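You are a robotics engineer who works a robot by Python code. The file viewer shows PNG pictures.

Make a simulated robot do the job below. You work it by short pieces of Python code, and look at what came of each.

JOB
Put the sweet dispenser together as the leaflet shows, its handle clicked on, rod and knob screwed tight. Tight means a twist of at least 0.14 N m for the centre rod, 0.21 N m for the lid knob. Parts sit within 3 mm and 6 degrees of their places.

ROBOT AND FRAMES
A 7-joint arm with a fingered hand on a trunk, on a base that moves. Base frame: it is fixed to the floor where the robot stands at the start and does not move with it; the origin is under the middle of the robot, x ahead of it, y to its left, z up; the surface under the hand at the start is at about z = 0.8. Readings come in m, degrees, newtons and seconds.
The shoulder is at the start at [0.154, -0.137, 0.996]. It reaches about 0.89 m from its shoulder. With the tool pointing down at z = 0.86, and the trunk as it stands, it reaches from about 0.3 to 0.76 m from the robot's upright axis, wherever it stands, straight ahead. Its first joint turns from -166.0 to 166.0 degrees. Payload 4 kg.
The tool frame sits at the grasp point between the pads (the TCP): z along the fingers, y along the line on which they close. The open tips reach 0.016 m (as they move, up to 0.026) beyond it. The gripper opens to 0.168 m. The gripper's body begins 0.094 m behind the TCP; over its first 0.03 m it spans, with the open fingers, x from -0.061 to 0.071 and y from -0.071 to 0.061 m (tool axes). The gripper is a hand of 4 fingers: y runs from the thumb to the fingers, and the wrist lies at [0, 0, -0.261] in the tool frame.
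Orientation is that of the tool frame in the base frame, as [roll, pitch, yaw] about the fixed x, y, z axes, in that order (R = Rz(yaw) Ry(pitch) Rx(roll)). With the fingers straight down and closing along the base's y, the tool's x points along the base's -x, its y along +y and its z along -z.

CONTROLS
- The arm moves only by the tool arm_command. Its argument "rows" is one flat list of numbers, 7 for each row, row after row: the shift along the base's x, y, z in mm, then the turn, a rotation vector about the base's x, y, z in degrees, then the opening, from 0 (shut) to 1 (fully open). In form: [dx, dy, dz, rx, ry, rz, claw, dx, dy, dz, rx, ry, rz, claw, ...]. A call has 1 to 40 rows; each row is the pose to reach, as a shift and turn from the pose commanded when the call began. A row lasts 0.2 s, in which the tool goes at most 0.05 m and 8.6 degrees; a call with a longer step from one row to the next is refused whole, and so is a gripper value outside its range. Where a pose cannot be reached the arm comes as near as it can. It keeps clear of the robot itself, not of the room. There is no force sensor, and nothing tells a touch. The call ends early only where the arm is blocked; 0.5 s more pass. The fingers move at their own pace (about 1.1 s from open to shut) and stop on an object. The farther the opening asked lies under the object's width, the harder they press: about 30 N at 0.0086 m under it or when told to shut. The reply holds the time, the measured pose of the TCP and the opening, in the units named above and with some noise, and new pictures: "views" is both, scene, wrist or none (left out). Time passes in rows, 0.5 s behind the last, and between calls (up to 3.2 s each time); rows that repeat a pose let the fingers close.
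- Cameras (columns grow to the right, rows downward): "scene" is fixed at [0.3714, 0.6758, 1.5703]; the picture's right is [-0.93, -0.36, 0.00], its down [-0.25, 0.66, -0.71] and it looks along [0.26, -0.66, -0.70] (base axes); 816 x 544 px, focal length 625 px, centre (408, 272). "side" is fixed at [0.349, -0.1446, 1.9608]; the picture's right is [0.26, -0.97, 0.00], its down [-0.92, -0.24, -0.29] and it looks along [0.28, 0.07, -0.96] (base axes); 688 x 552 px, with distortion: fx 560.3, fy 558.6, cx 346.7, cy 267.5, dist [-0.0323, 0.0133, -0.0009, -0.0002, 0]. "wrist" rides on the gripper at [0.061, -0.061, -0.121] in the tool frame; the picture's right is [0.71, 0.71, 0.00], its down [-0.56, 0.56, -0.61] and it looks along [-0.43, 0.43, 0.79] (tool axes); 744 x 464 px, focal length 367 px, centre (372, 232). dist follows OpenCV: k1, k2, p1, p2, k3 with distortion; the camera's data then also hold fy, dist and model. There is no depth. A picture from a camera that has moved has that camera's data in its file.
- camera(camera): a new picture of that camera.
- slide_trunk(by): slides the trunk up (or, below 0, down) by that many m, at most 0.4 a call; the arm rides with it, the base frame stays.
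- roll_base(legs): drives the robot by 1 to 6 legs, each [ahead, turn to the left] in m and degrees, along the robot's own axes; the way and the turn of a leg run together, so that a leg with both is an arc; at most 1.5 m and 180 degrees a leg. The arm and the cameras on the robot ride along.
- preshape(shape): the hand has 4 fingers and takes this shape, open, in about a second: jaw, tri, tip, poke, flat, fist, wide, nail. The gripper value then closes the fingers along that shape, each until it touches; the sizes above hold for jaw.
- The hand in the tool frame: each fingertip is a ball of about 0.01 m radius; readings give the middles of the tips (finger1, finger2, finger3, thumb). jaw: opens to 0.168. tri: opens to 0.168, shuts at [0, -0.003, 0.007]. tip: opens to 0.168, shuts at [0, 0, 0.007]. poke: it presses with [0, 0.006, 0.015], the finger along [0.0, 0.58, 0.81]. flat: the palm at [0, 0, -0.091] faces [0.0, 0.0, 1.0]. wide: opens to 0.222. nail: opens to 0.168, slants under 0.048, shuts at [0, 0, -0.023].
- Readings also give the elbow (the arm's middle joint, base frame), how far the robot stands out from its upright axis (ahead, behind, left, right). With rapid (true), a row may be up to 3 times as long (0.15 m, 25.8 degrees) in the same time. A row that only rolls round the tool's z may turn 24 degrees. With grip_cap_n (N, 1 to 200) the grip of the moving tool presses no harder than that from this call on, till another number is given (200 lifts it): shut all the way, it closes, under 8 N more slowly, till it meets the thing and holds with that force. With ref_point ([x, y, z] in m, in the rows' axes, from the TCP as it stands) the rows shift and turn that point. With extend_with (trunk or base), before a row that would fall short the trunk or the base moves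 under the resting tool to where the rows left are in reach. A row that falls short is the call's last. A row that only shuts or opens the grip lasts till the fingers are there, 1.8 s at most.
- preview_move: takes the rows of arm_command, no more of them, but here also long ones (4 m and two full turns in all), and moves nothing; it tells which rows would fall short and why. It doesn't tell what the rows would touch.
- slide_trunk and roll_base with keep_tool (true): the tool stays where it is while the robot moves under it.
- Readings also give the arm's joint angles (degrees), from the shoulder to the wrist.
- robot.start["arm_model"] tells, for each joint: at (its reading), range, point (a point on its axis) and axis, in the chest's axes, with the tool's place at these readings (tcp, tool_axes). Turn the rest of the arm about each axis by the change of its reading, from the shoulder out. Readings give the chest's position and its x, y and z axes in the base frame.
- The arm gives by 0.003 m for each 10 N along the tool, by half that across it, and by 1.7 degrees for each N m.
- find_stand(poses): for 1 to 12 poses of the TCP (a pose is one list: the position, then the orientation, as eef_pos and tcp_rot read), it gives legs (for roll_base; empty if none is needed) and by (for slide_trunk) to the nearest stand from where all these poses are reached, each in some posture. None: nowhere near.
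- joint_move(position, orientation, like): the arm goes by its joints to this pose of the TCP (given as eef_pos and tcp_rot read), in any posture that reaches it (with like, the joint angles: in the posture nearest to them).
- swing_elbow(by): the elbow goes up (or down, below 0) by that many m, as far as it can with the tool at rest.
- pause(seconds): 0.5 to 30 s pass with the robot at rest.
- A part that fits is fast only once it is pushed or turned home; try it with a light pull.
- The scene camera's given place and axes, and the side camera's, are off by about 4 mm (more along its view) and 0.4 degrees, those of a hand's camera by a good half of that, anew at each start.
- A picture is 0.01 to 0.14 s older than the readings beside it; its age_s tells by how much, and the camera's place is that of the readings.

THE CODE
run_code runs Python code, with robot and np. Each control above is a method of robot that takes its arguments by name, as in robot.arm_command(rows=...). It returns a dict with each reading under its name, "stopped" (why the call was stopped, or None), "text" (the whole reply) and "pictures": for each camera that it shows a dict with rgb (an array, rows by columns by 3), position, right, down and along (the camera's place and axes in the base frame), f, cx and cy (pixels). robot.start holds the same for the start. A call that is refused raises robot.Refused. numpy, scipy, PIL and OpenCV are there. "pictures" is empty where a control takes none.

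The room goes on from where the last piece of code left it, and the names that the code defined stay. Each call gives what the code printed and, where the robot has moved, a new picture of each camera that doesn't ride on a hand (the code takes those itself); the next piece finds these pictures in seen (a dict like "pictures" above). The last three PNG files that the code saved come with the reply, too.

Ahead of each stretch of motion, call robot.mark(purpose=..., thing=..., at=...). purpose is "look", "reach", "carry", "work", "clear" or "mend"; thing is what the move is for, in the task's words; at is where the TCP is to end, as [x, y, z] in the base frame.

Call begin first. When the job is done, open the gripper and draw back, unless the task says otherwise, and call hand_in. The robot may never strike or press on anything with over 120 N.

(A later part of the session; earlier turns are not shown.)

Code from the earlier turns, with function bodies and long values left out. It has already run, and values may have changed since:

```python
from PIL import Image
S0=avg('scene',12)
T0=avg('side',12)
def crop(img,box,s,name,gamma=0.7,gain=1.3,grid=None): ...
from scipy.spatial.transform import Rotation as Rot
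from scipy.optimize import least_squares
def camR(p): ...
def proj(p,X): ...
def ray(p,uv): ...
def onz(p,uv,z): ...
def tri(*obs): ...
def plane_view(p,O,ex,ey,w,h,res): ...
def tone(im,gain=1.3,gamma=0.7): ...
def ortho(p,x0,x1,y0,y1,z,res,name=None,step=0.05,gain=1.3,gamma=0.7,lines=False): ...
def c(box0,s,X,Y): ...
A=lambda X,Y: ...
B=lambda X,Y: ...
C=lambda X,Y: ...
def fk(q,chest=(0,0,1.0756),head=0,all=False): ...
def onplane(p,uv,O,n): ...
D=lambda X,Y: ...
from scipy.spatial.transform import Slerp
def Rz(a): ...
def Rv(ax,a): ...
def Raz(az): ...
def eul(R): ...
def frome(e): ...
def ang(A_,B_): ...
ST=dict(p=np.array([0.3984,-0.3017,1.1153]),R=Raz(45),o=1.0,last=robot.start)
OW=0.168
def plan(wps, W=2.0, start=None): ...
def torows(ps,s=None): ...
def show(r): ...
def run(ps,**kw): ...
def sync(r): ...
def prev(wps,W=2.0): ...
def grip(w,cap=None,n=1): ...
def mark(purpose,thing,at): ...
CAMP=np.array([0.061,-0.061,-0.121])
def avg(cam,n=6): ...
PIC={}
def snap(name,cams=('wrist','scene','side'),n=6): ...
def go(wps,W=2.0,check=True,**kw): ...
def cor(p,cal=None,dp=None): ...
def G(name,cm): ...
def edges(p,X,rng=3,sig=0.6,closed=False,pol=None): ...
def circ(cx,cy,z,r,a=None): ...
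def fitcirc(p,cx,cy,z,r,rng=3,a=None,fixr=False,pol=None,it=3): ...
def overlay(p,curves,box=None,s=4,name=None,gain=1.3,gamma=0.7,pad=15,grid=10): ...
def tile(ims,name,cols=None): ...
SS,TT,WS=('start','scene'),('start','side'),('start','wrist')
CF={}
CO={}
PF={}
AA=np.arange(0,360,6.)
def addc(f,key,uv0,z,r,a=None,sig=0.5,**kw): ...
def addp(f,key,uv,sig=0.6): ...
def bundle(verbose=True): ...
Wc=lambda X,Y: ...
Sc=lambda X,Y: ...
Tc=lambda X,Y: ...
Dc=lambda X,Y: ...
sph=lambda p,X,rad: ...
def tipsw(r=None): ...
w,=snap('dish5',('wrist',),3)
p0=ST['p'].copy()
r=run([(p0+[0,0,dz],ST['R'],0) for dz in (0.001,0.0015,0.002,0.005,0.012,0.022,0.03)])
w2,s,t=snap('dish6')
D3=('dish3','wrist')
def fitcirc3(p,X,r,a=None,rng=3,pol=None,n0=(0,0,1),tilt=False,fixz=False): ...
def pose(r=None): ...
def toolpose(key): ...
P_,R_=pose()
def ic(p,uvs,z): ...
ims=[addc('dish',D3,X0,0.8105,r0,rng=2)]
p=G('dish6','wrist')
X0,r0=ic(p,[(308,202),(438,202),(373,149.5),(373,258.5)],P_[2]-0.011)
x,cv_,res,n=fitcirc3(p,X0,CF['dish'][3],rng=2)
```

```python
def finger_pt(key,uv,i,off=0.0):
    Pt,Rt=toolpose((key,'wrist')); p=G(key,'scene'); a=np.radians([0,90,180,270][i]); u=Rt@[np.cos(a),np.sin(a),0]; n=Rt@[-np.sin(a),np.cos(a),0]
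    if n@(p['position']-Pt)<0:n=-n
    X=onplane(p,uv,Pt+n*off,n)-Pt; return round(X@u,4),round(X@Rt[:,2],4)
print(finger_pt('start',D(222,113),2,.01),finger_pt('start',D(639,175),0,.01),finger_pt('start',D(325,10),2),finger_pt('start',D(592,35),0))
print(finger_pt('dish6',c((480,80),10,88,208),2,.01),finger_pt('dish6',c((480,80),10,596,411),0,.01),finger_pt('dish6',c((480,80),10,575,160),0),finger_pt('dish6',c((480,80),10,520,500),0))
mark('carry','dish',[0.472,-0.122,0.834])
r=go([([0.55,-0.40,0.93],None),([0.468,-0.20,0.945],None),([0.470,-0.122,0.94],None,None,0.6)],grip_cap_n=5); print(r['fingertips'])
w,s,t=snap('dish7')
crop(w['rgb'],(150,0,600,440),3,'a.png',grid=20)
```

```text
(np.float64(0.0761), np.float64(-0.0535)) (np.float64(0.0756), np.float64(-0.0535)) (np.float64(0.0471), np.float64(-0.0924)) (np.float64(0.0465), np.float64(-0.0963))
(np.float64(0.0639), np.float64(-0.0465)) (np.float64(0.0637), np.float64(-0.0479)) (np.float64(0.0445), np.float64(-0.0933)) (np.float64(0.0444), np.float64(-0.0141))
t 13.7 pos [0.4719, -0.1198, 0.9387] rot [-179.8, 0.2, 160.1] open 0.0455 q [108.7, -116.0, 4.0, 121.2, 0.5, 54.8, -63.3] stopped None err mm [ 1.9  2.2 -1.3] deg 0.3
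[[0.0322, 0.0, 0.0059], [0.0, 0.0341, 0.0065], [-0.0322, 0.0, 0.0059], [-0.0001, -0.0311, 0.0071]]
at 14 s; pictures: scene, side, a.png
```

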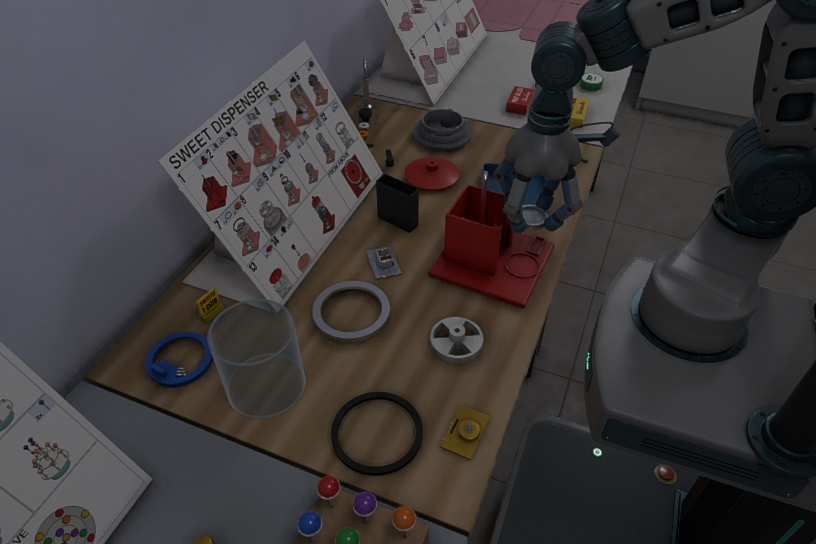

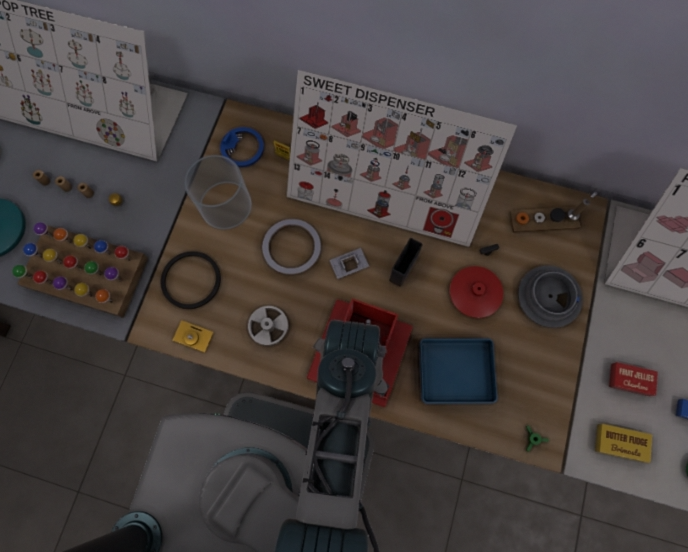

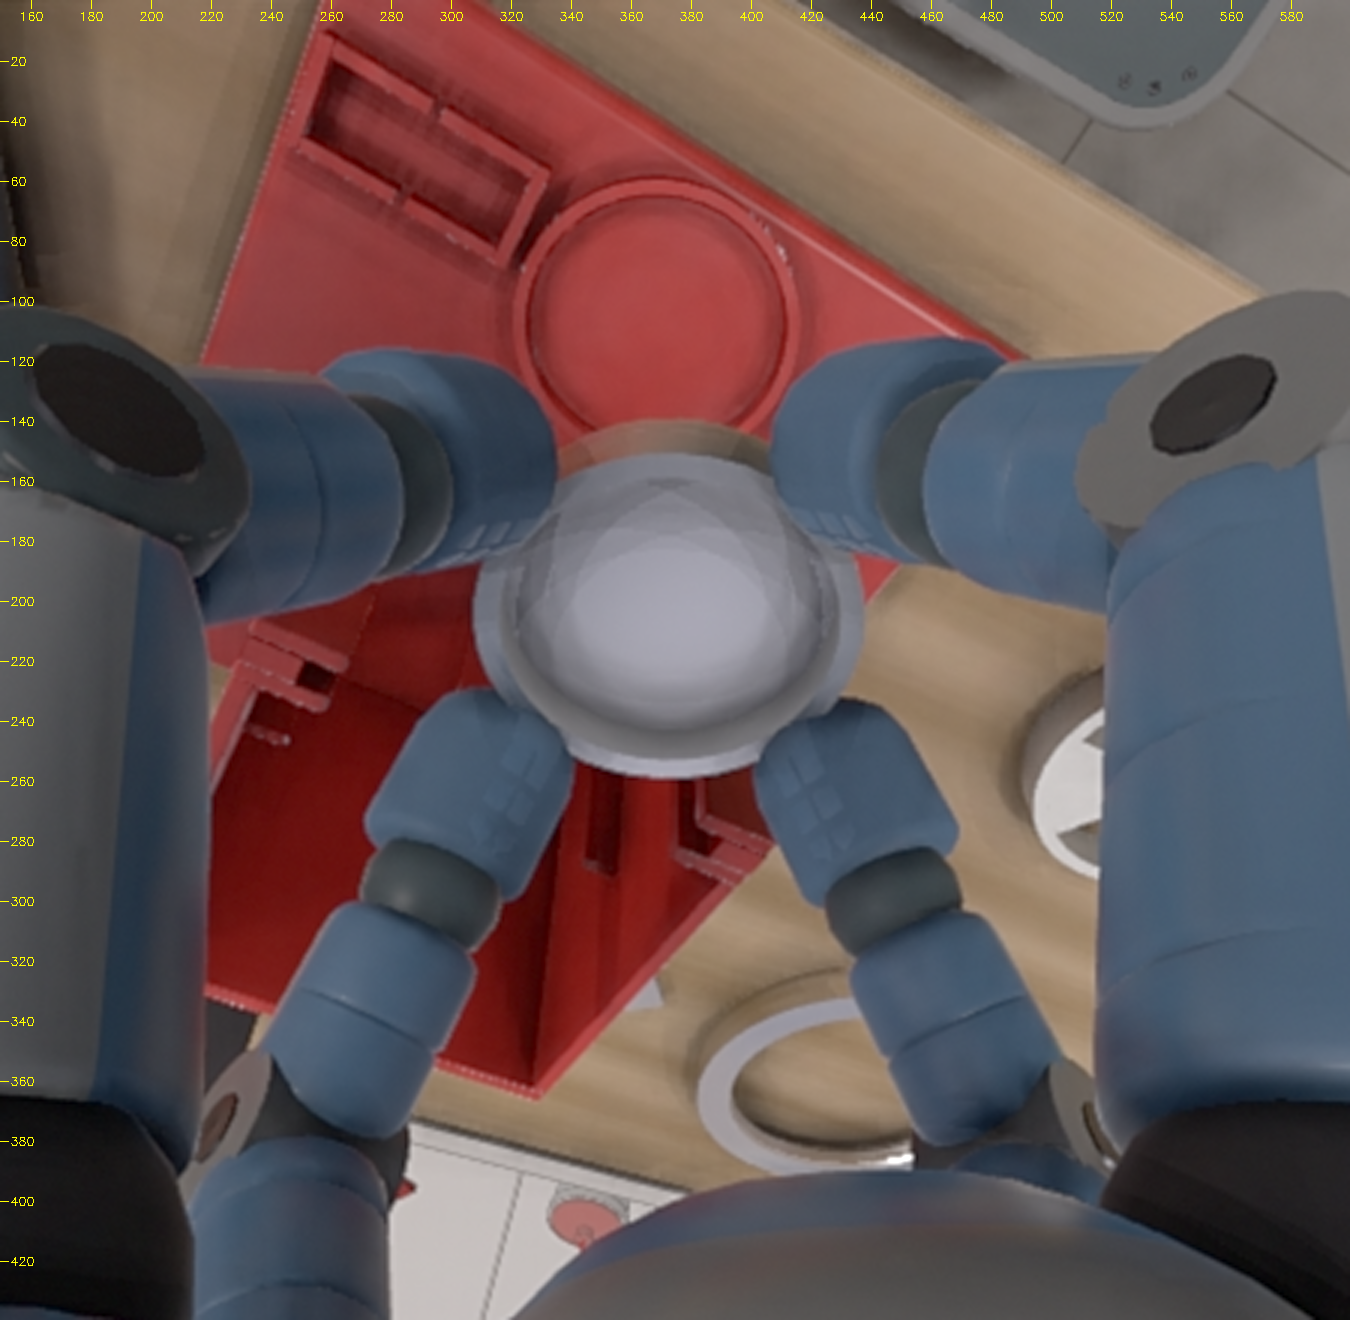

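```python
D7=('dish7','wrist'); E=lambda X,Y:c((150,0),3,X,Y)
p=G(*D7)
X0,r0=ic(p,[E(513,320),E(800,320),E(656,178),E(560,215)],0.815)
X1,r1=ic(p,[E(529,320),E(785,320),E(656,195),E(575,225)],0.815)
ims=[addc('ringo',D7,X0,0.815,r0,rng=1.5),addc('ringi',D7,X1,0.815,r1,rng=1.5)]
X0,r0=ic(p,[E(697,1095),E(760,1020),E(850,997),E(770,1165)],0.8126); ims.append(addc('topring',D7,X0,0.8126,r0,rng=2))
addp('wallBL',D7,E(539,1100)); addp('wallFR',D7,E(252,618)); addp('wallFL',D7,E(772,848))
for f,ob in dict(sl1=[(D7,E(326,28)),(WS,Wc(557,128)),(SS,Sc(880,550))],sl2=[(D7,E(551,174)),(WS,Wc(666,256)),(SS,Sc(826,662))],sl3=[(D7,E(502,268)),(WS,Wc(603,307)),(SS,Sc(748,641))],sl4=[(D7,E(296,146)),(WS,Wc(493,180)),(SS,Sc(812,528))]).items():
    for k,uv in ob: addp(f,k,uv,0.8)
addp('ringc',D7,proj(p,CF['ringi'][:3]),0.3); addp('ringc',WS,(427,194),0.6); addp('ringc',SS,(521.4,264.2),0.5);addp('ringc',TT,(350.5,376),0.5)
bundle()
p=G(*D7); P_,R_=pose()
X0,r0=ic(p,[E(474,610),E(863,610),E(668,453),E(668,778)],P_[2]-0.006); print(X0,r0)
x,cv_,res,n=fitcirc3(p,X0,CF['dish'][3],rng=2); print(x,res,n,'in tool',R_.T@(x[:3]-P_),'world offset',x[:3]-P_)
ims.append(overlay(p,[cv_],s=3)); ims.append(overlay(G('dish7','scene'),[cv_]+[np.array(sph(G('dish7','scene'),X,0.01)) for X in tipsw()],s=8)); tile(ims,'a.png',3)
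```

```text
ringo ('dish7', 'wrist') [ 0.4743 -0.1209  0.0319] 0.15 44
ringi ('dish7', 'wrist') [ 0.4741 -0.121   0.0292] 0.06 53
topring ('dish7', 'wrist') [0.7159 0.076  0.0611] 0.37 19
wrist [-1.3 -0.5  2.9] [ 0.05 -0.01  0.12] sd [1.3 1.4 2.2]
scene [-2.  -4.5 -5. ] [ 0.07  0.33 -0.21] sd [2.3 2.5 3. ]
side [ 0.8 -2.1 -0.4] [-0.24 -0.    0.07] sd [2.2 2.6 2.7]
dish [ 0.5867 -0.5085  0.8126  0.0266]
wheel [0.5305 0.0714 0.8185 0.0414]
topring [0.7106 0.074  0.8165 0.063 ]
gasket [0.5843 0.2631 0.8071 0.0653]
lid [ 0.7156 -0.3344  0.8107  0.0568]
hoprim [ 0.7449 -0.4847  0.8431  0.0447]
ringo [ 0.4254 -0.1427  0.9644  0.0122]
ringi [ 0.4661 -0.1257  0.8411  0.0259]
spindle [ 0.5561 -0.1309  0.9874]
wallBR [ 0.5978 -0.1808  0.9203]
wallBL [ 0.6056 -0.0882  0.9204]
wallFR [ 0.5044 -0.1731  0.9208]
wallFL [ 0.5134 -0.0803  0.9209]
wheeltop [0.5306 0.0715 0.8343]
washer [ 0.9133 -0.4343  0.8238]
orange [ 0.9002 -0.3981  0.8265]
lidtop [ 0.7158 -0.3338  0.8349]
leafBL [0.8231 0.119  0.8084]
leafBR [ 0.8123 -0.3015  0.8061]
leafTL [0.9721 0.1149 1.0685]
leafTR [ 0.9617 -0.3041  1.0672]
gold1 [0.4951 0.2517 0.8059]
gold2 [0.451  0.2562 0.8071]
gold3 [0.4452 0.1825 0.805 ]
gold4 [0.4882 0.1798 0.8055]
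rodtop [ 0.9357 -0.5058  0.9422]
sl1 [ 0.4477 -0.2022  0.8208]
sl2 [ 0.4532 -0.1555  0.8196]
sl3 [ 0.4741 -0.1577  0.8208]
sl4 [ 0.4692 -0.2025  0.8214]
ringc [ 0.4737 -0.1225  0.818 ]
bad [(('topring', ('dish7', 'wrist')), 3.8), (('wallFL', ('start', 'wrist')), 2.1), (('ringc', ('start', 'wrist')), 2.1)]
[ 0.47272517 -0.11942418  0.9327    ] 0.026606771340033638
[ 4.72332988e-01 -1.19458095e-01  9.33222401e-01  8.67703267e-08
  1.28344363e-07] 0.09760404739075597 44 in tool [-0.00027163  0.00048799  0.00547691] world offset [ 0.00043299  0.00034191 -0.0054776 ]
at 14 s; pictures: a.png
```

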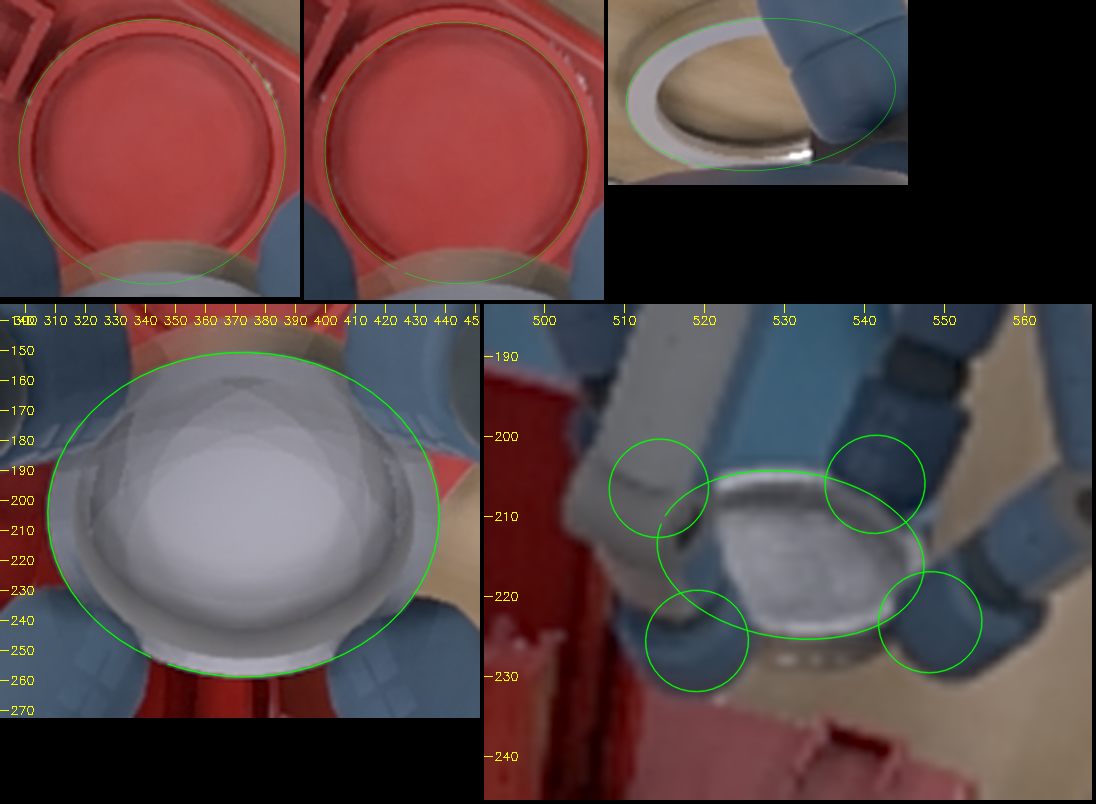

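```python
for f in('ringo','ringi'): CF.pop(f);CO.pop((f,D7))
CO.pop(('topring',D7)); bundle(False); print(PF['ringc'],PF['spindle'],CF['dish'])
def off(): return ST['p']-np.array(ST['last']['eef_pos'])
tg=np.array([PF['ringc'][0]-0.0004,PF['ringc'][1]-0.0003,0.8355]); o=off()*0.6
r=go([(tg+o+[0,0,0.025],None,None,0.6),(tg+o,None,None,0.25)]); print(tg)
w,s,t=snap('dish8')
crop(w['rgb'],(220,40,530,330),3,'a.png',grid=20); crop(s['rgb'],(470,200,570,300),8,'b.png',gain=1.8)
```

```text
wrist [-0.8 -0.3  3.2] [0.   0.   0.16] sd [1.3 1.4 2.3]
scene [-0.8 -4.6 -4.7] [ 0.08  0.37 -0.2 ] sd [2.2 2.5 3. ]
side [ 0.7 -1.8  0.1] [-0.24  0.01  0.11] sd [2.2 2.5 2.8]
bad [(('wallFL', ('start', 'wrist')), 2.0), (('ringc', ('start', 'wrist')), 2.1)]
[ 0.47337307 -0.12231557  0.81829913] [ 0.55558935 -0.13057247  0.98761711] [ 0.58654014 -0.50800437  0.81264667  0.02651815]
t 15.6 pos [0.4722, -0.1239, 0.8376] rot [-179.5, 0.3, 160.0] open 0.0464 q [109.9, -116.5, 19.2, 126.0, 0.7, 34.8, -63.9] stopped None err mm [0.4 0.  1.3] deg 0.58
[ 0.47297307 -0.12261557  0.8355    ]
at 16 s; pictures: scene, side, a.png, b.png
```

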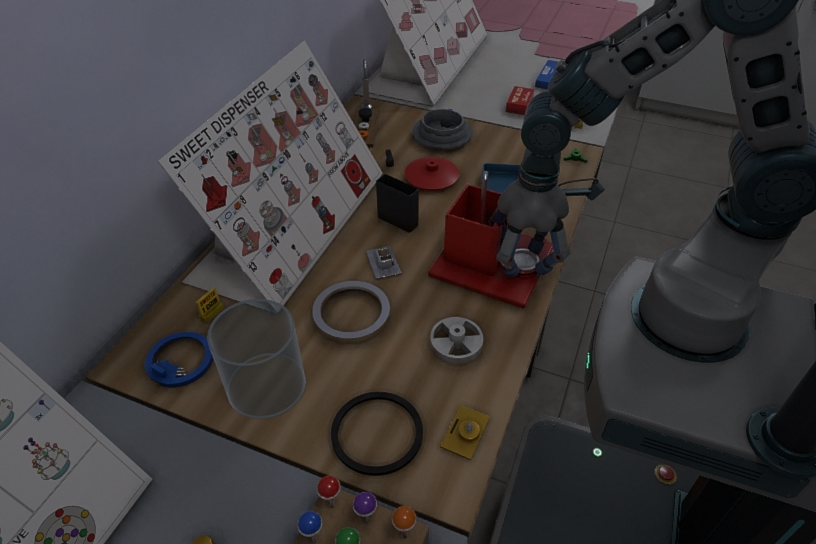

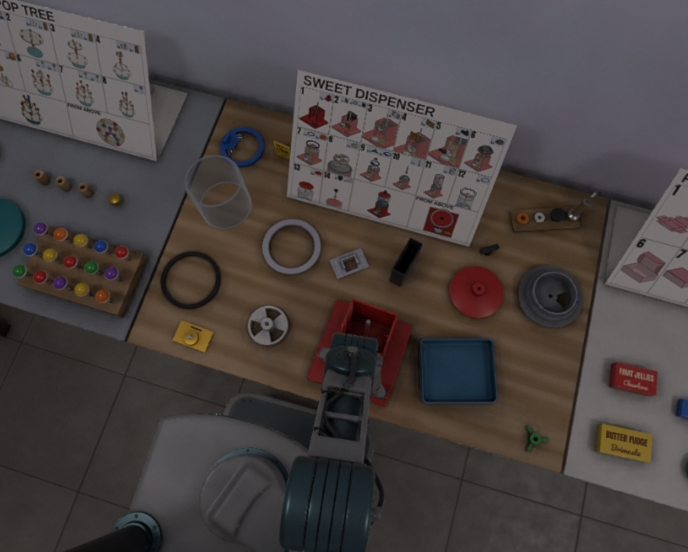

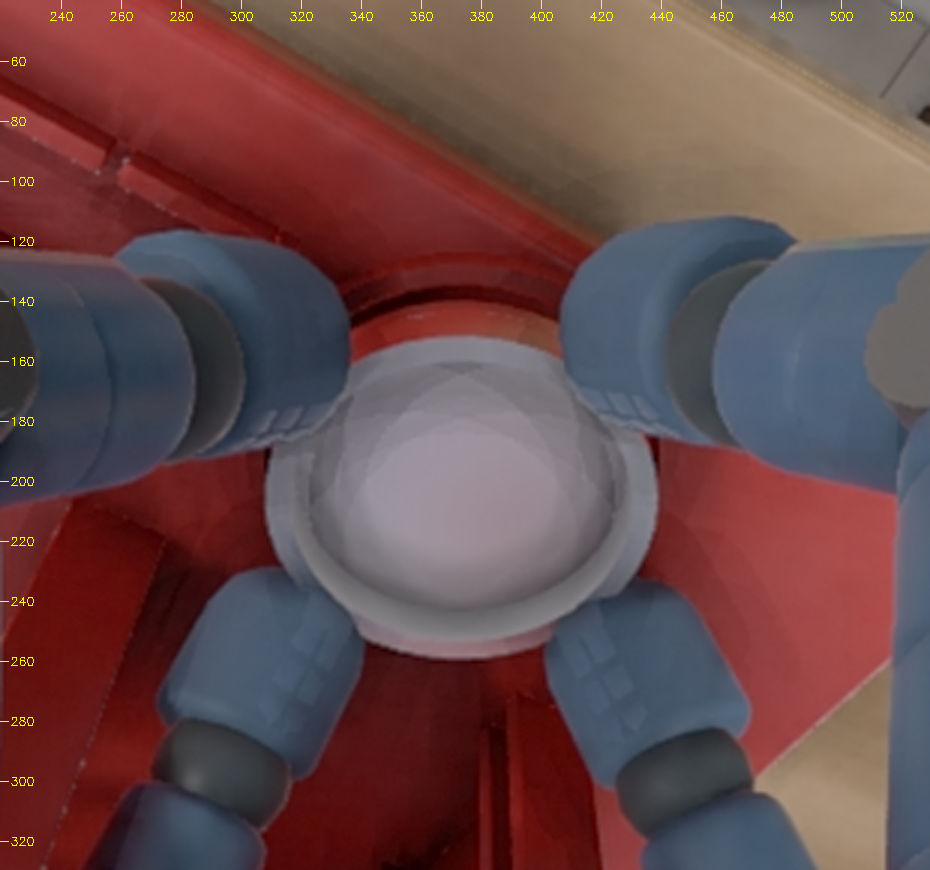

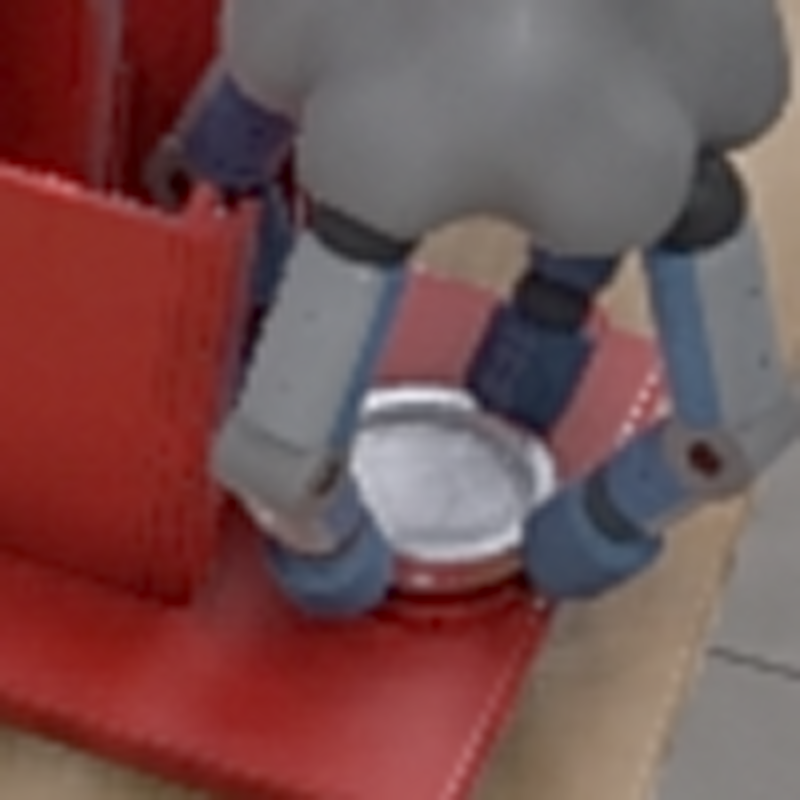

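```python
p=G('dish8','wrist'); P_,R_=pose(); rc=PF['ringc']
x,cv_,res,n=fitcirc3(p,P_+R_@[-0.0003,0.0005,0.0055],CF['dish'][3],rng=2); print(x,res,n)
a=overlay(p,[cv_,circ(*rc,0.0288),circ(*rc,0.0314),circ(x[0],x[1],x[2]-0.010,0.0265)],s=6)
tile([a],'a.png')
```

```text
[ 4.72867511e-01 -1.21540036e-01  8.31777262e-01 -4.89039828e-07
  8.23604478e-07] 0.2423484418418182 46
at 16 s; pictures: a.png
```

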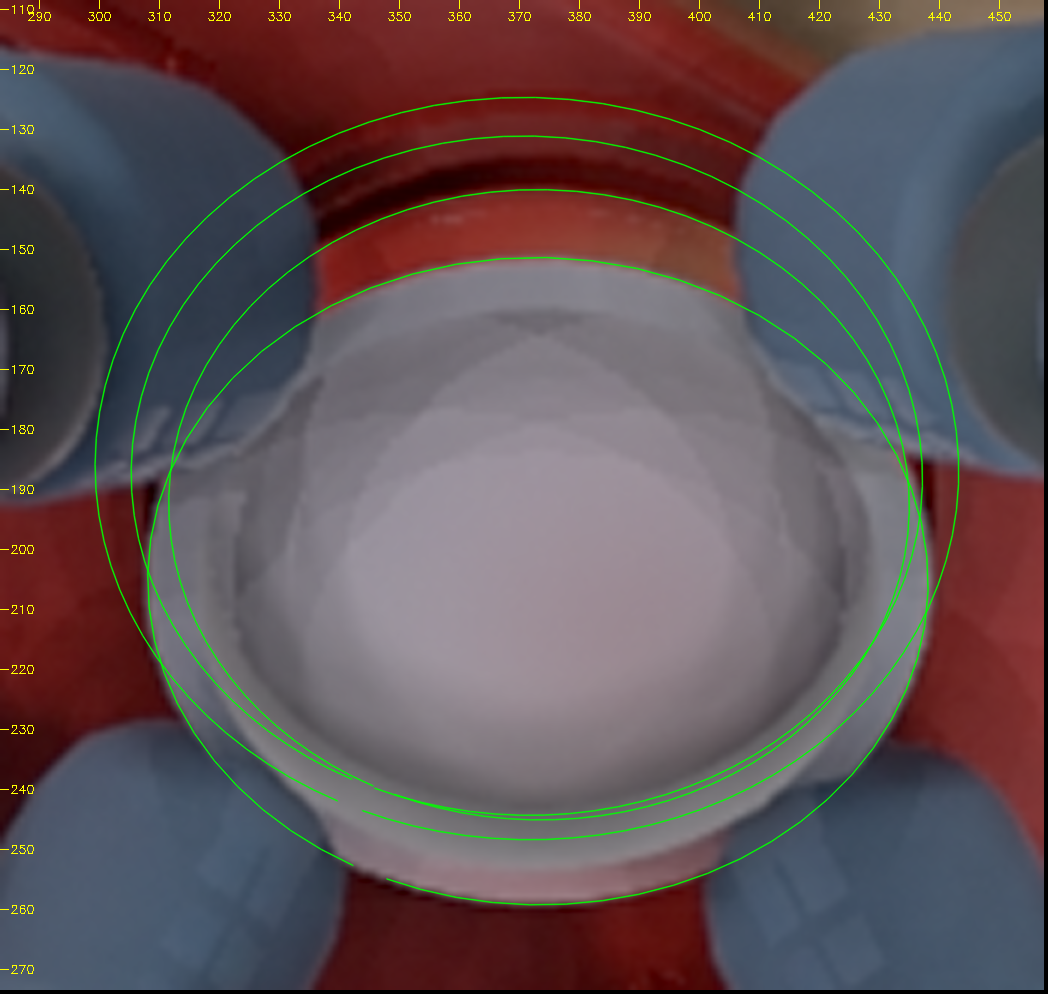

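```python
print(toolpose(('dish8','wrist'))[0],pose()[0],ST['p'],toolpose(D7)[0])
KN=np.array([0.039,-0.1075]);L1,L2=0.0655,0.0628
def midj(r,z=0.007):
    d=np.array([r,z])-KN;D_=np.linalg.norm(d);u=d/D_;a=(L1**2-L2**2+D_**2)/(2*D_);h=np.sqrt(max(L1**2-a*a,0));return KN+a*u+h*np.array([u[1],-u[0]])
def hand(o,shape='jaw',tips=None):
    S=[];r=o/2+0.01
    for i,a in enumerate(np.radians([0,90,180,270])):
        rr,zz=(r,0.007) if shape=='jaw' or i%2 else (0.124,-0.012)
        if shape=='nail' and i%2 and o<0.048: zz=0.007-0.03*(1-o/0.048)
        if tips is not None: rr,zz=np.hypot(*tips[i][:2]),tips[i][2]
        m=midj(rr,zz);t=np.array([rr,zz]);u=np.array([np.cos(a),np.sin(a)])
        for s in np.linspace(0,1,8): q=KN+(m-KN)*s;S.append([*(u*q[0]),q[1],0.0135 if s==1 else 0.012,i])
        for s in np.linspace(0.12,1,9): q=m+(t-m)*s;S.append([*(u*q[0]),q[1],0.0115 if 0.7<s<0.95 else 0.0102,i])
        S.append([*(u*0.036),-0.118,0.025,4])
    S+=[[0,0,-0.135,0.044,4],[0,0,-0.18,0.035,5],[0,0,-0.22,0.04,5],[0,0,-0.261,0.068,5],[0.062,-0.062,-0.13,0.018,6],[0.05,-0.05,-0.15,0.01,6]]
    return np.array(S)
def sdf(ob,X):
    if ob[0]=='box':
        q=np.abs((X-ob[1])@ob[2])-ob[3]
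    else:
        _,cx,cy,z0,z1,r=ob[:6]; d=np.hypot(X[:,0]-cx,X[:,1]-cy)
        q=np.c_[d-r if len(ob)==6 else abs(d-(r+ob[6])/2)-(r-ob[6])/2,abs(X[:,2]-(z0+z1)/2)-(z1-z0)/2]
    return np.linalg.norm(np.maximum(q,0),axis=1)+np.minimum(q.max(1),0)
ZT=0.802
SP=PF['spindle'][:2].copy(); PSI=-4.9
def H(x,y,z): return np.r_[SP+Rz(PSI)[:2,:2]@[x,y],z]
def toH(X): return np.r_[(np.asarray(X)[:2]-SP)@Rz(PSI)[:2,:2],X[2]]
for f in('wallBR','wallBL','wallFR','wallFL','ringc','sl1','sl2','sl3','sl4'): print(f,toH(PF[f]).round(4))
def hb(x0,x1,y0,y1,z0,z1): return('box',H((x0+x1)/2,(y0+y1)/2,(z0+z1)/2),Rz(PSI),np.array([x1-x0,y1-y0,z1-z0])/2)
def bx(cen,yaw,size): return('box',np.array(cen,float),Rz(yaw),np.array(size)/2)
TL,TR,BL,BR=[PF['leaf'+k] for k in('TL','TR','BL','BR')]
lex=(TR-TL+BR-BL);lex/=np.linalg.norm(lex);ley=BL-TL+BR-TR;ley-=lex*(ley@lex);ley/=np.linalg.norm(ley);ln=np.cross(ley,lex);LC=(TL+TR+BL+BR)/4
OB=dict(table=bx([0.72,-0.11,ZT-0.02],-1.6,[0.63,3,0.04]),plate=hb(-0.114,0.058,-0.084,0.084,0.8,0.815),
 wl=hb(-0.047,0.047,0.043,0.047,0.8,0.9205),wr=hb(-0.047,0.047,-0.047,-0.043,0.8,0.9205),wb=hb(0.043,0.047,-0.047,0.047,0.8,0.9205),
 pl=hb(-0.047,-0.035,0.032,0.047,0.8,0.9205),pr=hb(-0.047,-0.035,-0.047,-0.032,0.8,0.9205),spindle=('cyl',*SP,0.8,0.989,0.004),
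 leaf=('box',LC,np.array([lex,ley,ln]).T,np.array([0.211,0.151,0.003])),globe=('cyl',0.768,0.247,0.8,0.945,0.058),box=bx([0.728,-0.177,0.846],-12,[0.075,0.026,0.088]),
 hopper=('cyl',0.745,-0.485,0.8,0.845,0.068),lid=('cyl',0.7156,-0.334,0.8,0.835,0.057),rod=('cyl',0.936,-0.506,0.8,0.943,0.007),blue=('cyl',0.917,0.257,0.8,0.83,0.052),
 topring=('cyl',0.7106,0.074,0.8,0.817,0.063),wheel=('cyl',0.5305,0.0714,0.8,0.835,0.042),tray=bx([0.545,-0.335,0.814],14,[0.13,0.15,0.026]),dish=('cyl',*PF['ringc'][:2],0.8,0.826,0.03))
def clear(ps,shape='jaw',skip=(),n=6,tips=None,pr=True):
    best={}
    for k,(p,R,o) in enumerate(ps):
        S=hand(o*OW,shape,tips);X=p+S[:,:3]@R.T
        for nm,ob in OB.items():
            if nm in skip: continue
            d=sdf(ob,X)-S[:,3];i=d.argmin()
            if nm not in best or d[i]<best[nm][0]: best[nm]=(d[i],k,int(S[i,4]))
    out=sorted(best.items(),key=lambda kv:kv[1][0])[:n]
    if pr: print('clear:',', '.join('%s %.1f(r%d,f%d)'%(k,v[0]*1000,v[1],v[2]) for k,v in out))
    return out
def dense(ps,k=3):
    out=[];prv=(ST['p'],ST['R'],ST['o'])
    for q in ps:
        sl=Slerp([0,1],Rot.from_matrix([prv[1],q[1]]))
        for s in np.arange(1,k+1)/k: out.append((prv[0]+(q[0]-prv[0])*s,sl(s).as_matrix(),prv[2]+(q[2]-prv[2])*s))
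        prv=q
    return out
print(ln)
RL=Rv([0,1,0],-32)@Raz(-1.5)
camL=np.array([0.918,0.005,0.968])+0.25*ln; pL=camL-RL@CAMP; print(pL)
p0=ST['p'].copy()
ST['o']=0.064/OW
wpL=[(p0+[0,0,0.12],None,0.064),([0.52,-0.07,1.04],Rv([0,1,0],-8)@Raz(15),0.10),(pL,RL,0.168)]
clear(dense(plan(wpL)),skip=('dish',),n=8); ST['o']=0
prev(wpL)
sg=[tri((G(*SS),B(232,252)),(G(*TT),C(370,92))),tri((G(*SS),B(262,325)),(G(*TT),C(376,135)))]; print(sg, onz(G(*SS),B(295,202),sg[0][0][2]))
tile([crop(S0['rgb'],(185,275,235,335),12,None,grid=10),crop(T0['rgb'],(260,125,300,170),14,None,grid=10)],'a.png')
```

```text
[ 0.47078521 -0.12246734  0.83738173] [ 0.4722 -0.1239  0.8376] [ 0.47183307 -0.12393557  0.83628   ] [ 0.47053098 -0.11923425  0.93855863]
wallBR [ 0.0458 -0.0461  0.9205]
wallBL [0.0457 0.0467 0.9204]
wallFR [-0.0478 -0.0463  0.9209]
wallFL [-0.0469  0.0466  0.921 ]
ringc [-0.0826  0.0012  0.8183]
sl1 [-0.1017 -0.0802  0.8211]
sl2 [-0.1002 -0.0333  0.8199]
sl3 [-0.0793 -0.0337  0.8211]
sl4 [-0.0802 -0.0786  0.8217]
[-0.867645    0.01896919  0.49682222]
[0.8383425  0.00748409 1.03529063]
clear: spindle 3.0(r13,f2), pr 5.6(r0,f2), plate 7.8(r0,f1), wr 10.9(r2,f2), wl 11.4(r0,f1), pl 11.4(r0,f1), table 20.8(r0,f0), leaf 45.3(r44,f2)
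15 rows: every row is in reach
fingertips at the last pose, as now bent (base frame): [[0.823, 0.031, 1.017], [0.864, 0.031, 1.041], [0.861, -0.016, 1.04], [0.824, -0.013, 1.017]]
[(array([0.9272, 0.1779, 0.8543]), [[-0.1, -0.1], [0.0, 0.1]]), (array([0.9217, 0.1779, 0.8044]), [[1.7, 0.7], [-0.0, -1.2]])] [0.91798529 0.14131582 0.8543    ]
at 16 s; pictures: scene, side, a.png
```

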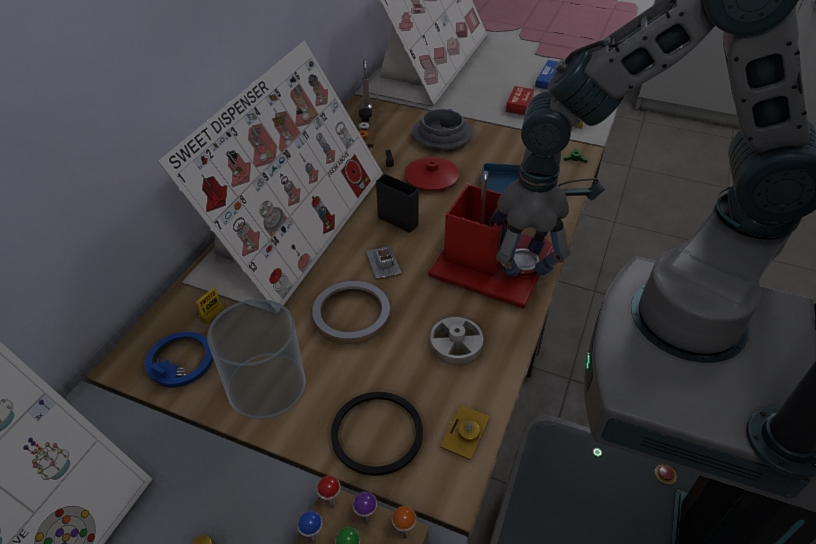

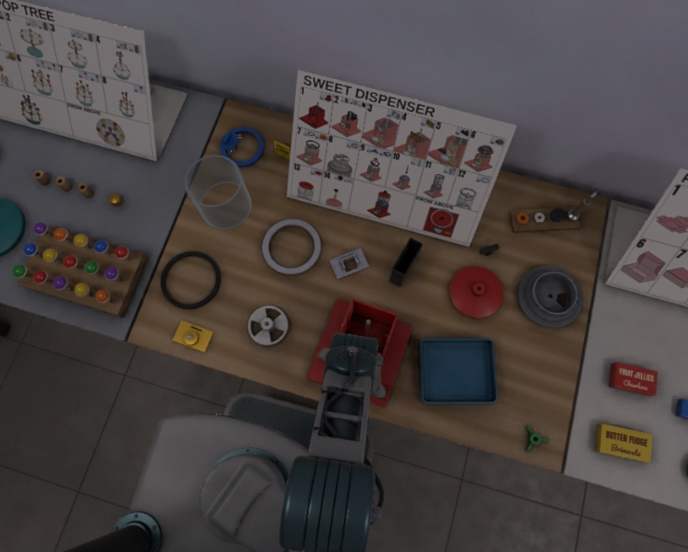

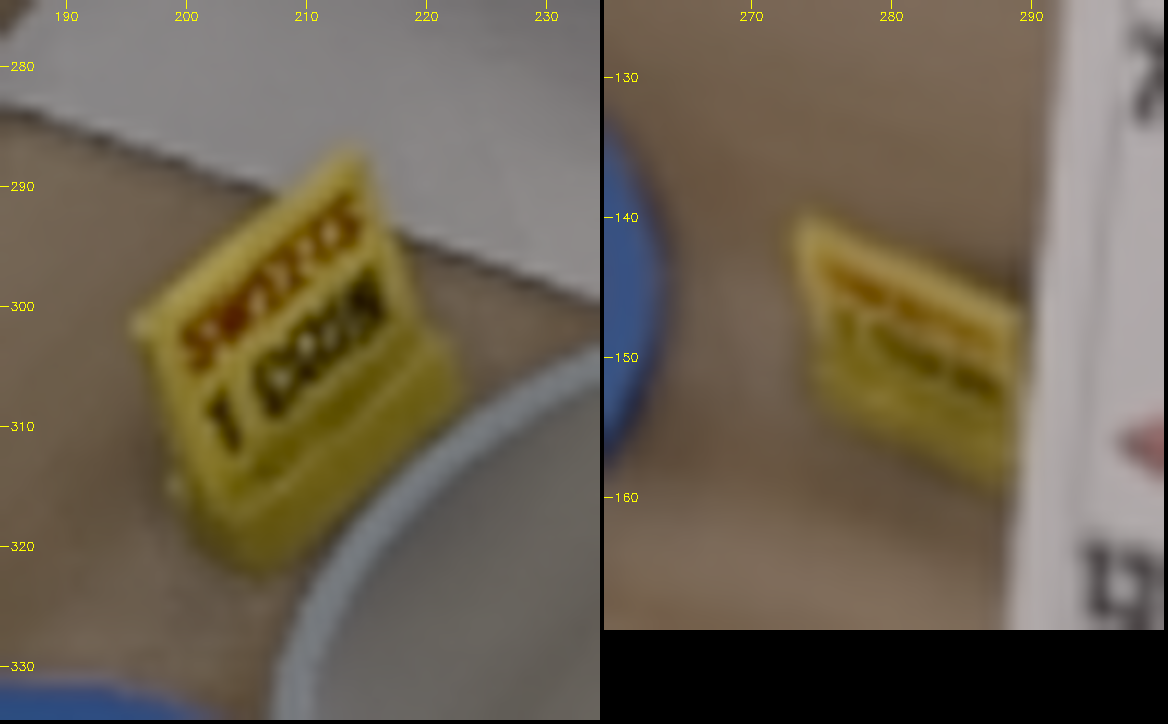

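```python
RD=dict(start=([0.3982,-0.302,1.1154],[180,0,179.9]),dish=([0.5681,-0.4962,0.9131],[179.8,0,161.2]),dish2=([0.5646,-0.497,0.9142],[179.9,-0.1,161.1]),dish3=([0.5867,-0.509,0.8183],[-179.9,0.2,160.1]),dish4=([0.5871,-0.5086,0.8185],[-179.8,0.2,160.1]),dish6=([0.5872,-0.5071,0.8456],[-179.9,0.2,160.1]),dish7=([0.4719,-0.1198,0.9387],[-179.8,0.2,160.1]),dish8=([0.4722,-0.1239,0.8376],[-179.5,0.3,160.0]))
for k,(a,b) in RD.items():
    Pt,Rt=toolpose((k,'wrist')); print(k,(Rt.T@(PIC[k,'wrist']['position']-a)*1000).round(1),Rot.from_matrix(Rt@frome(b).T).as_rotvec(degrees=True).round(2),((Pt-PIC[k,'wrist']['cmd'][0])*1000).round(1))
mark('clear','dish',p0+[0,0,0.12])
r=grip(0.062)
w,=snap('dish9',('wrist',),3)
mark('look','leaflet',pL)
wpL=[(p0+[-0.002,0,0.04],None,0.062,0.7),(p0+[-0.004,0,0.13],None,0.062),([0.51,-0.07,1.05],Rv([0,1,0],-8)@Raz(15),0.10),(pL,RL,0.168)]
clear(dense(plan(wpL)),skip=('dish',))
r=go(wpL)
w2,s,t=snap('leafL',n=10)
crop(w['rgb'],(220,40,530,330),2,'a.png',grid=20)
Image.fromarray(tone(w2['rgb'][::-1,::-1].copy(),1.1,0.8)).resize((1488,928),Image.BICUBIC).save('b.png')
crop(s['rgb'],(470,200,570,300),6,'c.png',gain=1.8)
```

```text
start [  60.4  -59.8 -121.2] [-0.03 -0.02  0.06] [-0.2  0.   0.1]
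dish [  59.9  -58.2 -121.6] [ 0.1  -0.18 -0.03] [-12.8  15.4  13.5]
dish2 [  61.   -59.1 -120.5] [ 0.   -0.18  0.02] [-0.3  1.2 -0.7]
dish3 [  60.6  -58.7 -122.1] [-0.03 -0.06 -0.06] [-0.  -0.6  2.7]
dish4 [  60.7  -58.8 -122.1] [ 0.02 -0.07 -0.06] [ 0.3 -0.2  2.9]
dish6 [  60.2  -58.9 -121. ] [-0.02 -0.17  0.06] [ 0.8  1.  -1.1]
dish7 [  61.9  -60.  -121.1] [-0.   -0.05 -0.03] [ 0.5  2.8 -1.4]
dish8 [  62.2  -59.2 -121. ] [ 0.02 -0.06 -0.02] [-1.   1.5  1.1]
t 17.0 pos [0.473, -0.1237, 0.8372] rot [-179.5, 0.3, 160.3] open 0.0668 q [109.7, -116.5, 19.3, 125.9, 0.7, 34.8, -63.9] stopped None err mm [1.2 0.2 0.9] deg 0.66
tips [[0.0416, 0.0003, 0.0072], [-0.0004, 0.0413, 0.0068], [-0.0416, -0.0002, 0.0063], [-0.0003, -0.0423, 0.0057]]
clear: pr 5.5(r2,f2), plate 6.7(r0,f1), spindle 8.0(r0,f2), wr 10.9(r5,f2), wl 11.5(r0,f1), pl 11.5(r0,f1)
t 20.7 pos [0.8396, 0.0084, 1.0334] rot [155.5, 21.3, 128.8] open 0.1674 q [69.6, -93.6, 32.6, 69.4, 18.3, 46.7, -36.4] stopped None err mm [ 1.3  0.9 -1.9] deg 0.14
at 21 s; pictures: scene, side, a.png, b.png, c.png
```

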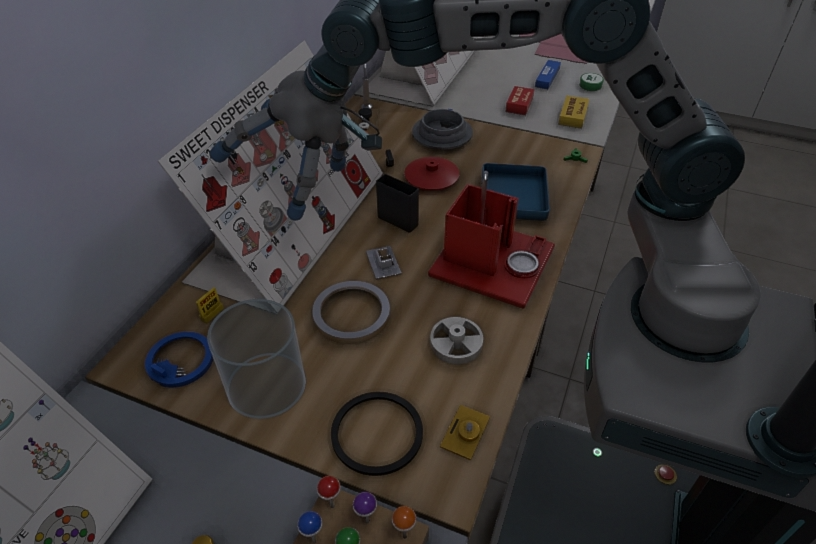

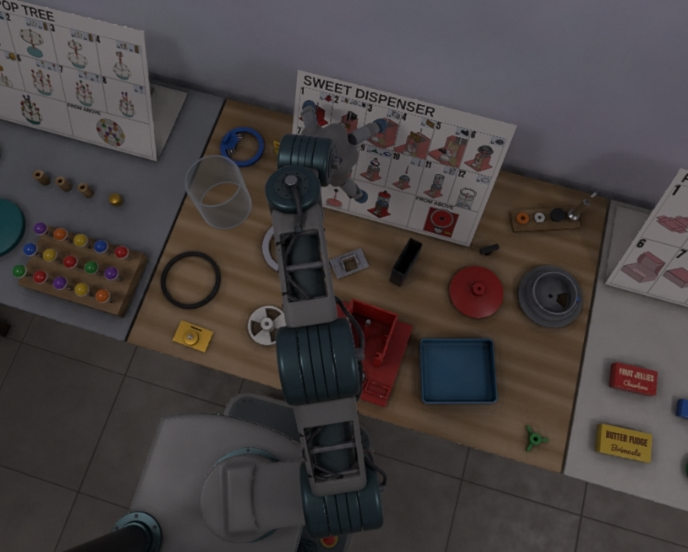

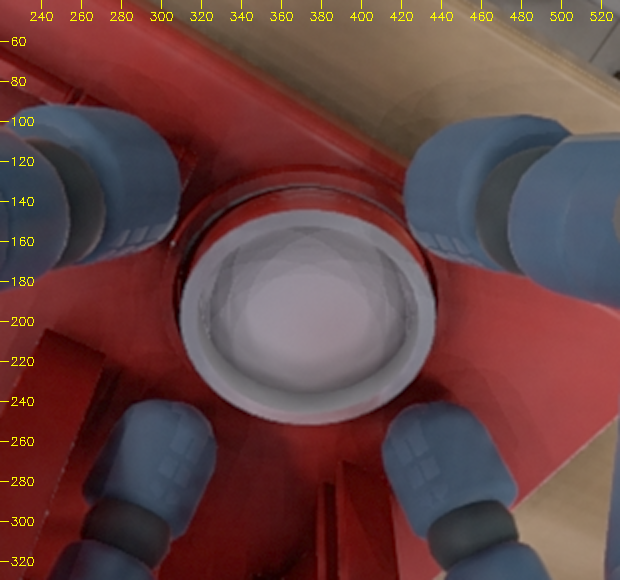

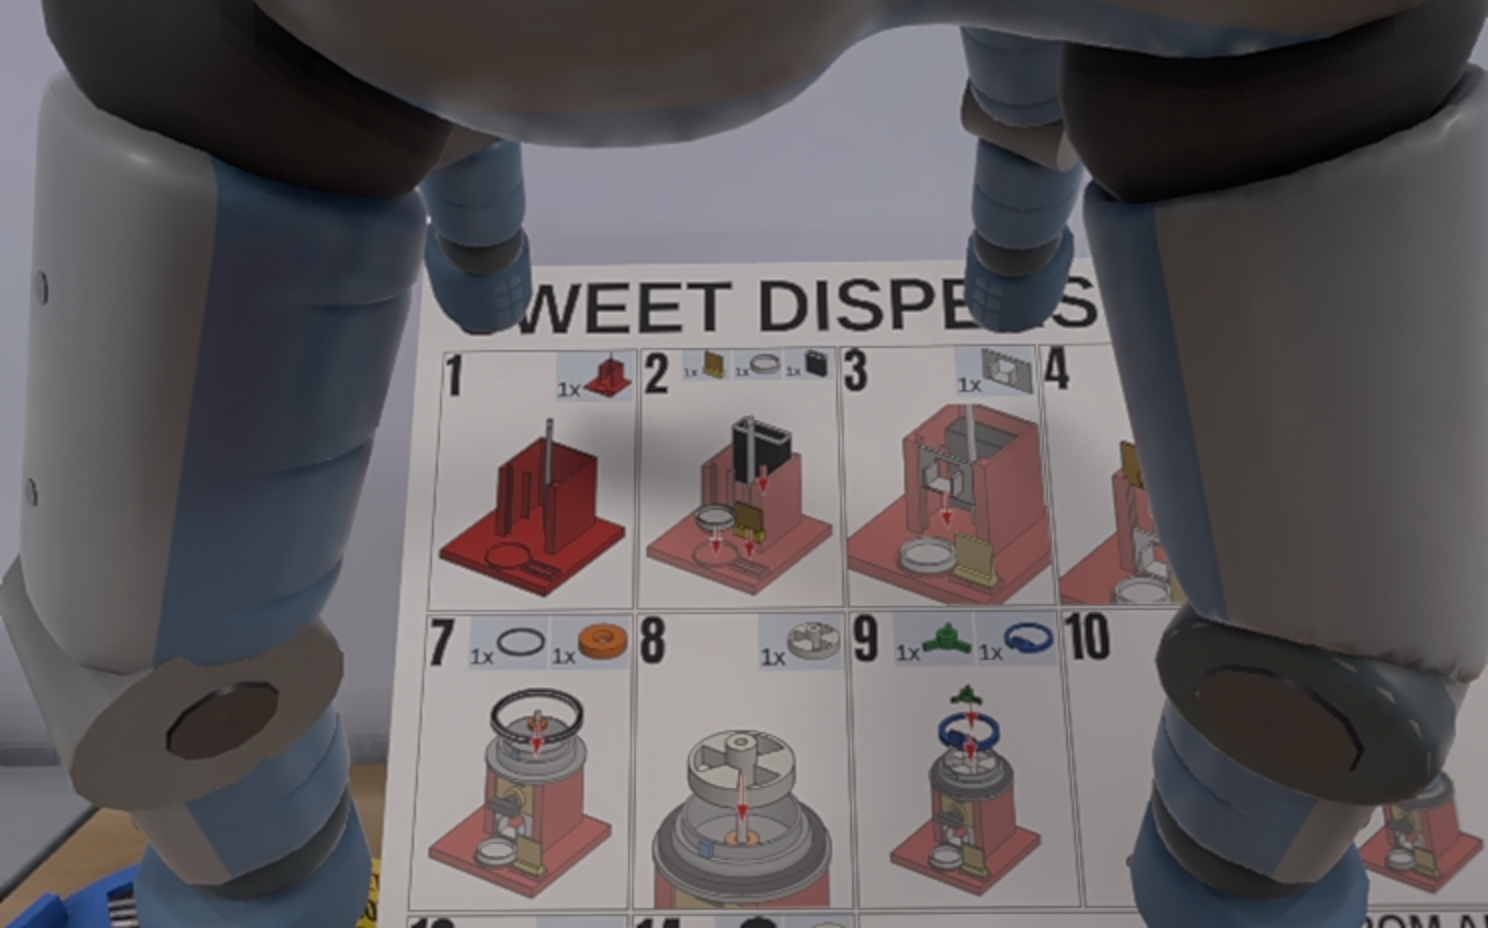

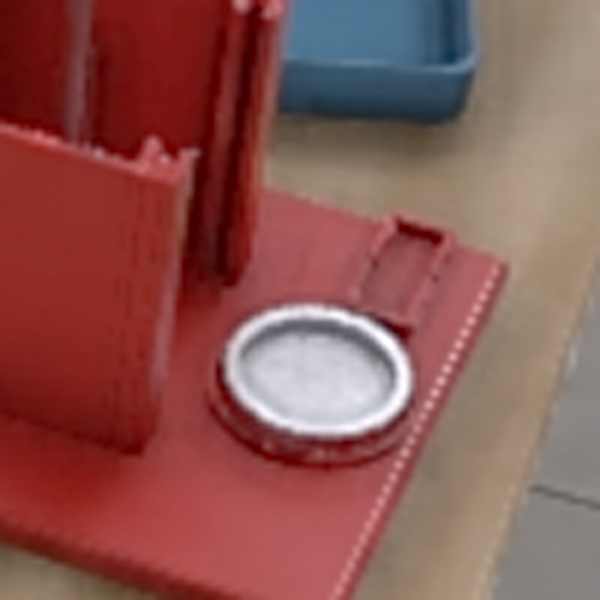

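```python
im=w2['rgb'][::-1,::-1].copy()
crop(im,(315,170,590,305),5,'a.png',gain=1.3,gamma=0.9)
crop(im,(205,305,545,458),4.4,'b.png',gain=1.3,gamma=0.9)
p=G('leafL','wrist')
w9=G('dish9','wrist'); X0,r0=ic(w9,[(309.5,198),(437,198),(373,144),(373,251.5)],0.825)
x,cv_,res,n=fitcirc3(w9,X0,0.0265,rng=2,tilt=True); print(x,res,n, np.degrees(x[3:]))
for cm in('scene',): print(fitcirc(G('leafL',cm),x[0],x[1],x[2],0.0265,rng=1.5,fixr=True))
```

```text
[ 4.73204997e-01 -1.20844120e-01  8.26871812e-01 -9.79112240e-05
  3.03662169e-04] 0.057086434638008374 60 [-0.0056099   0.01739856]
(array([ 0.47297847, -0.12239835,  0.0265    ]), 0.18058202562601705, 1.0)
at 21 s; pictures: a.png, b.png
```

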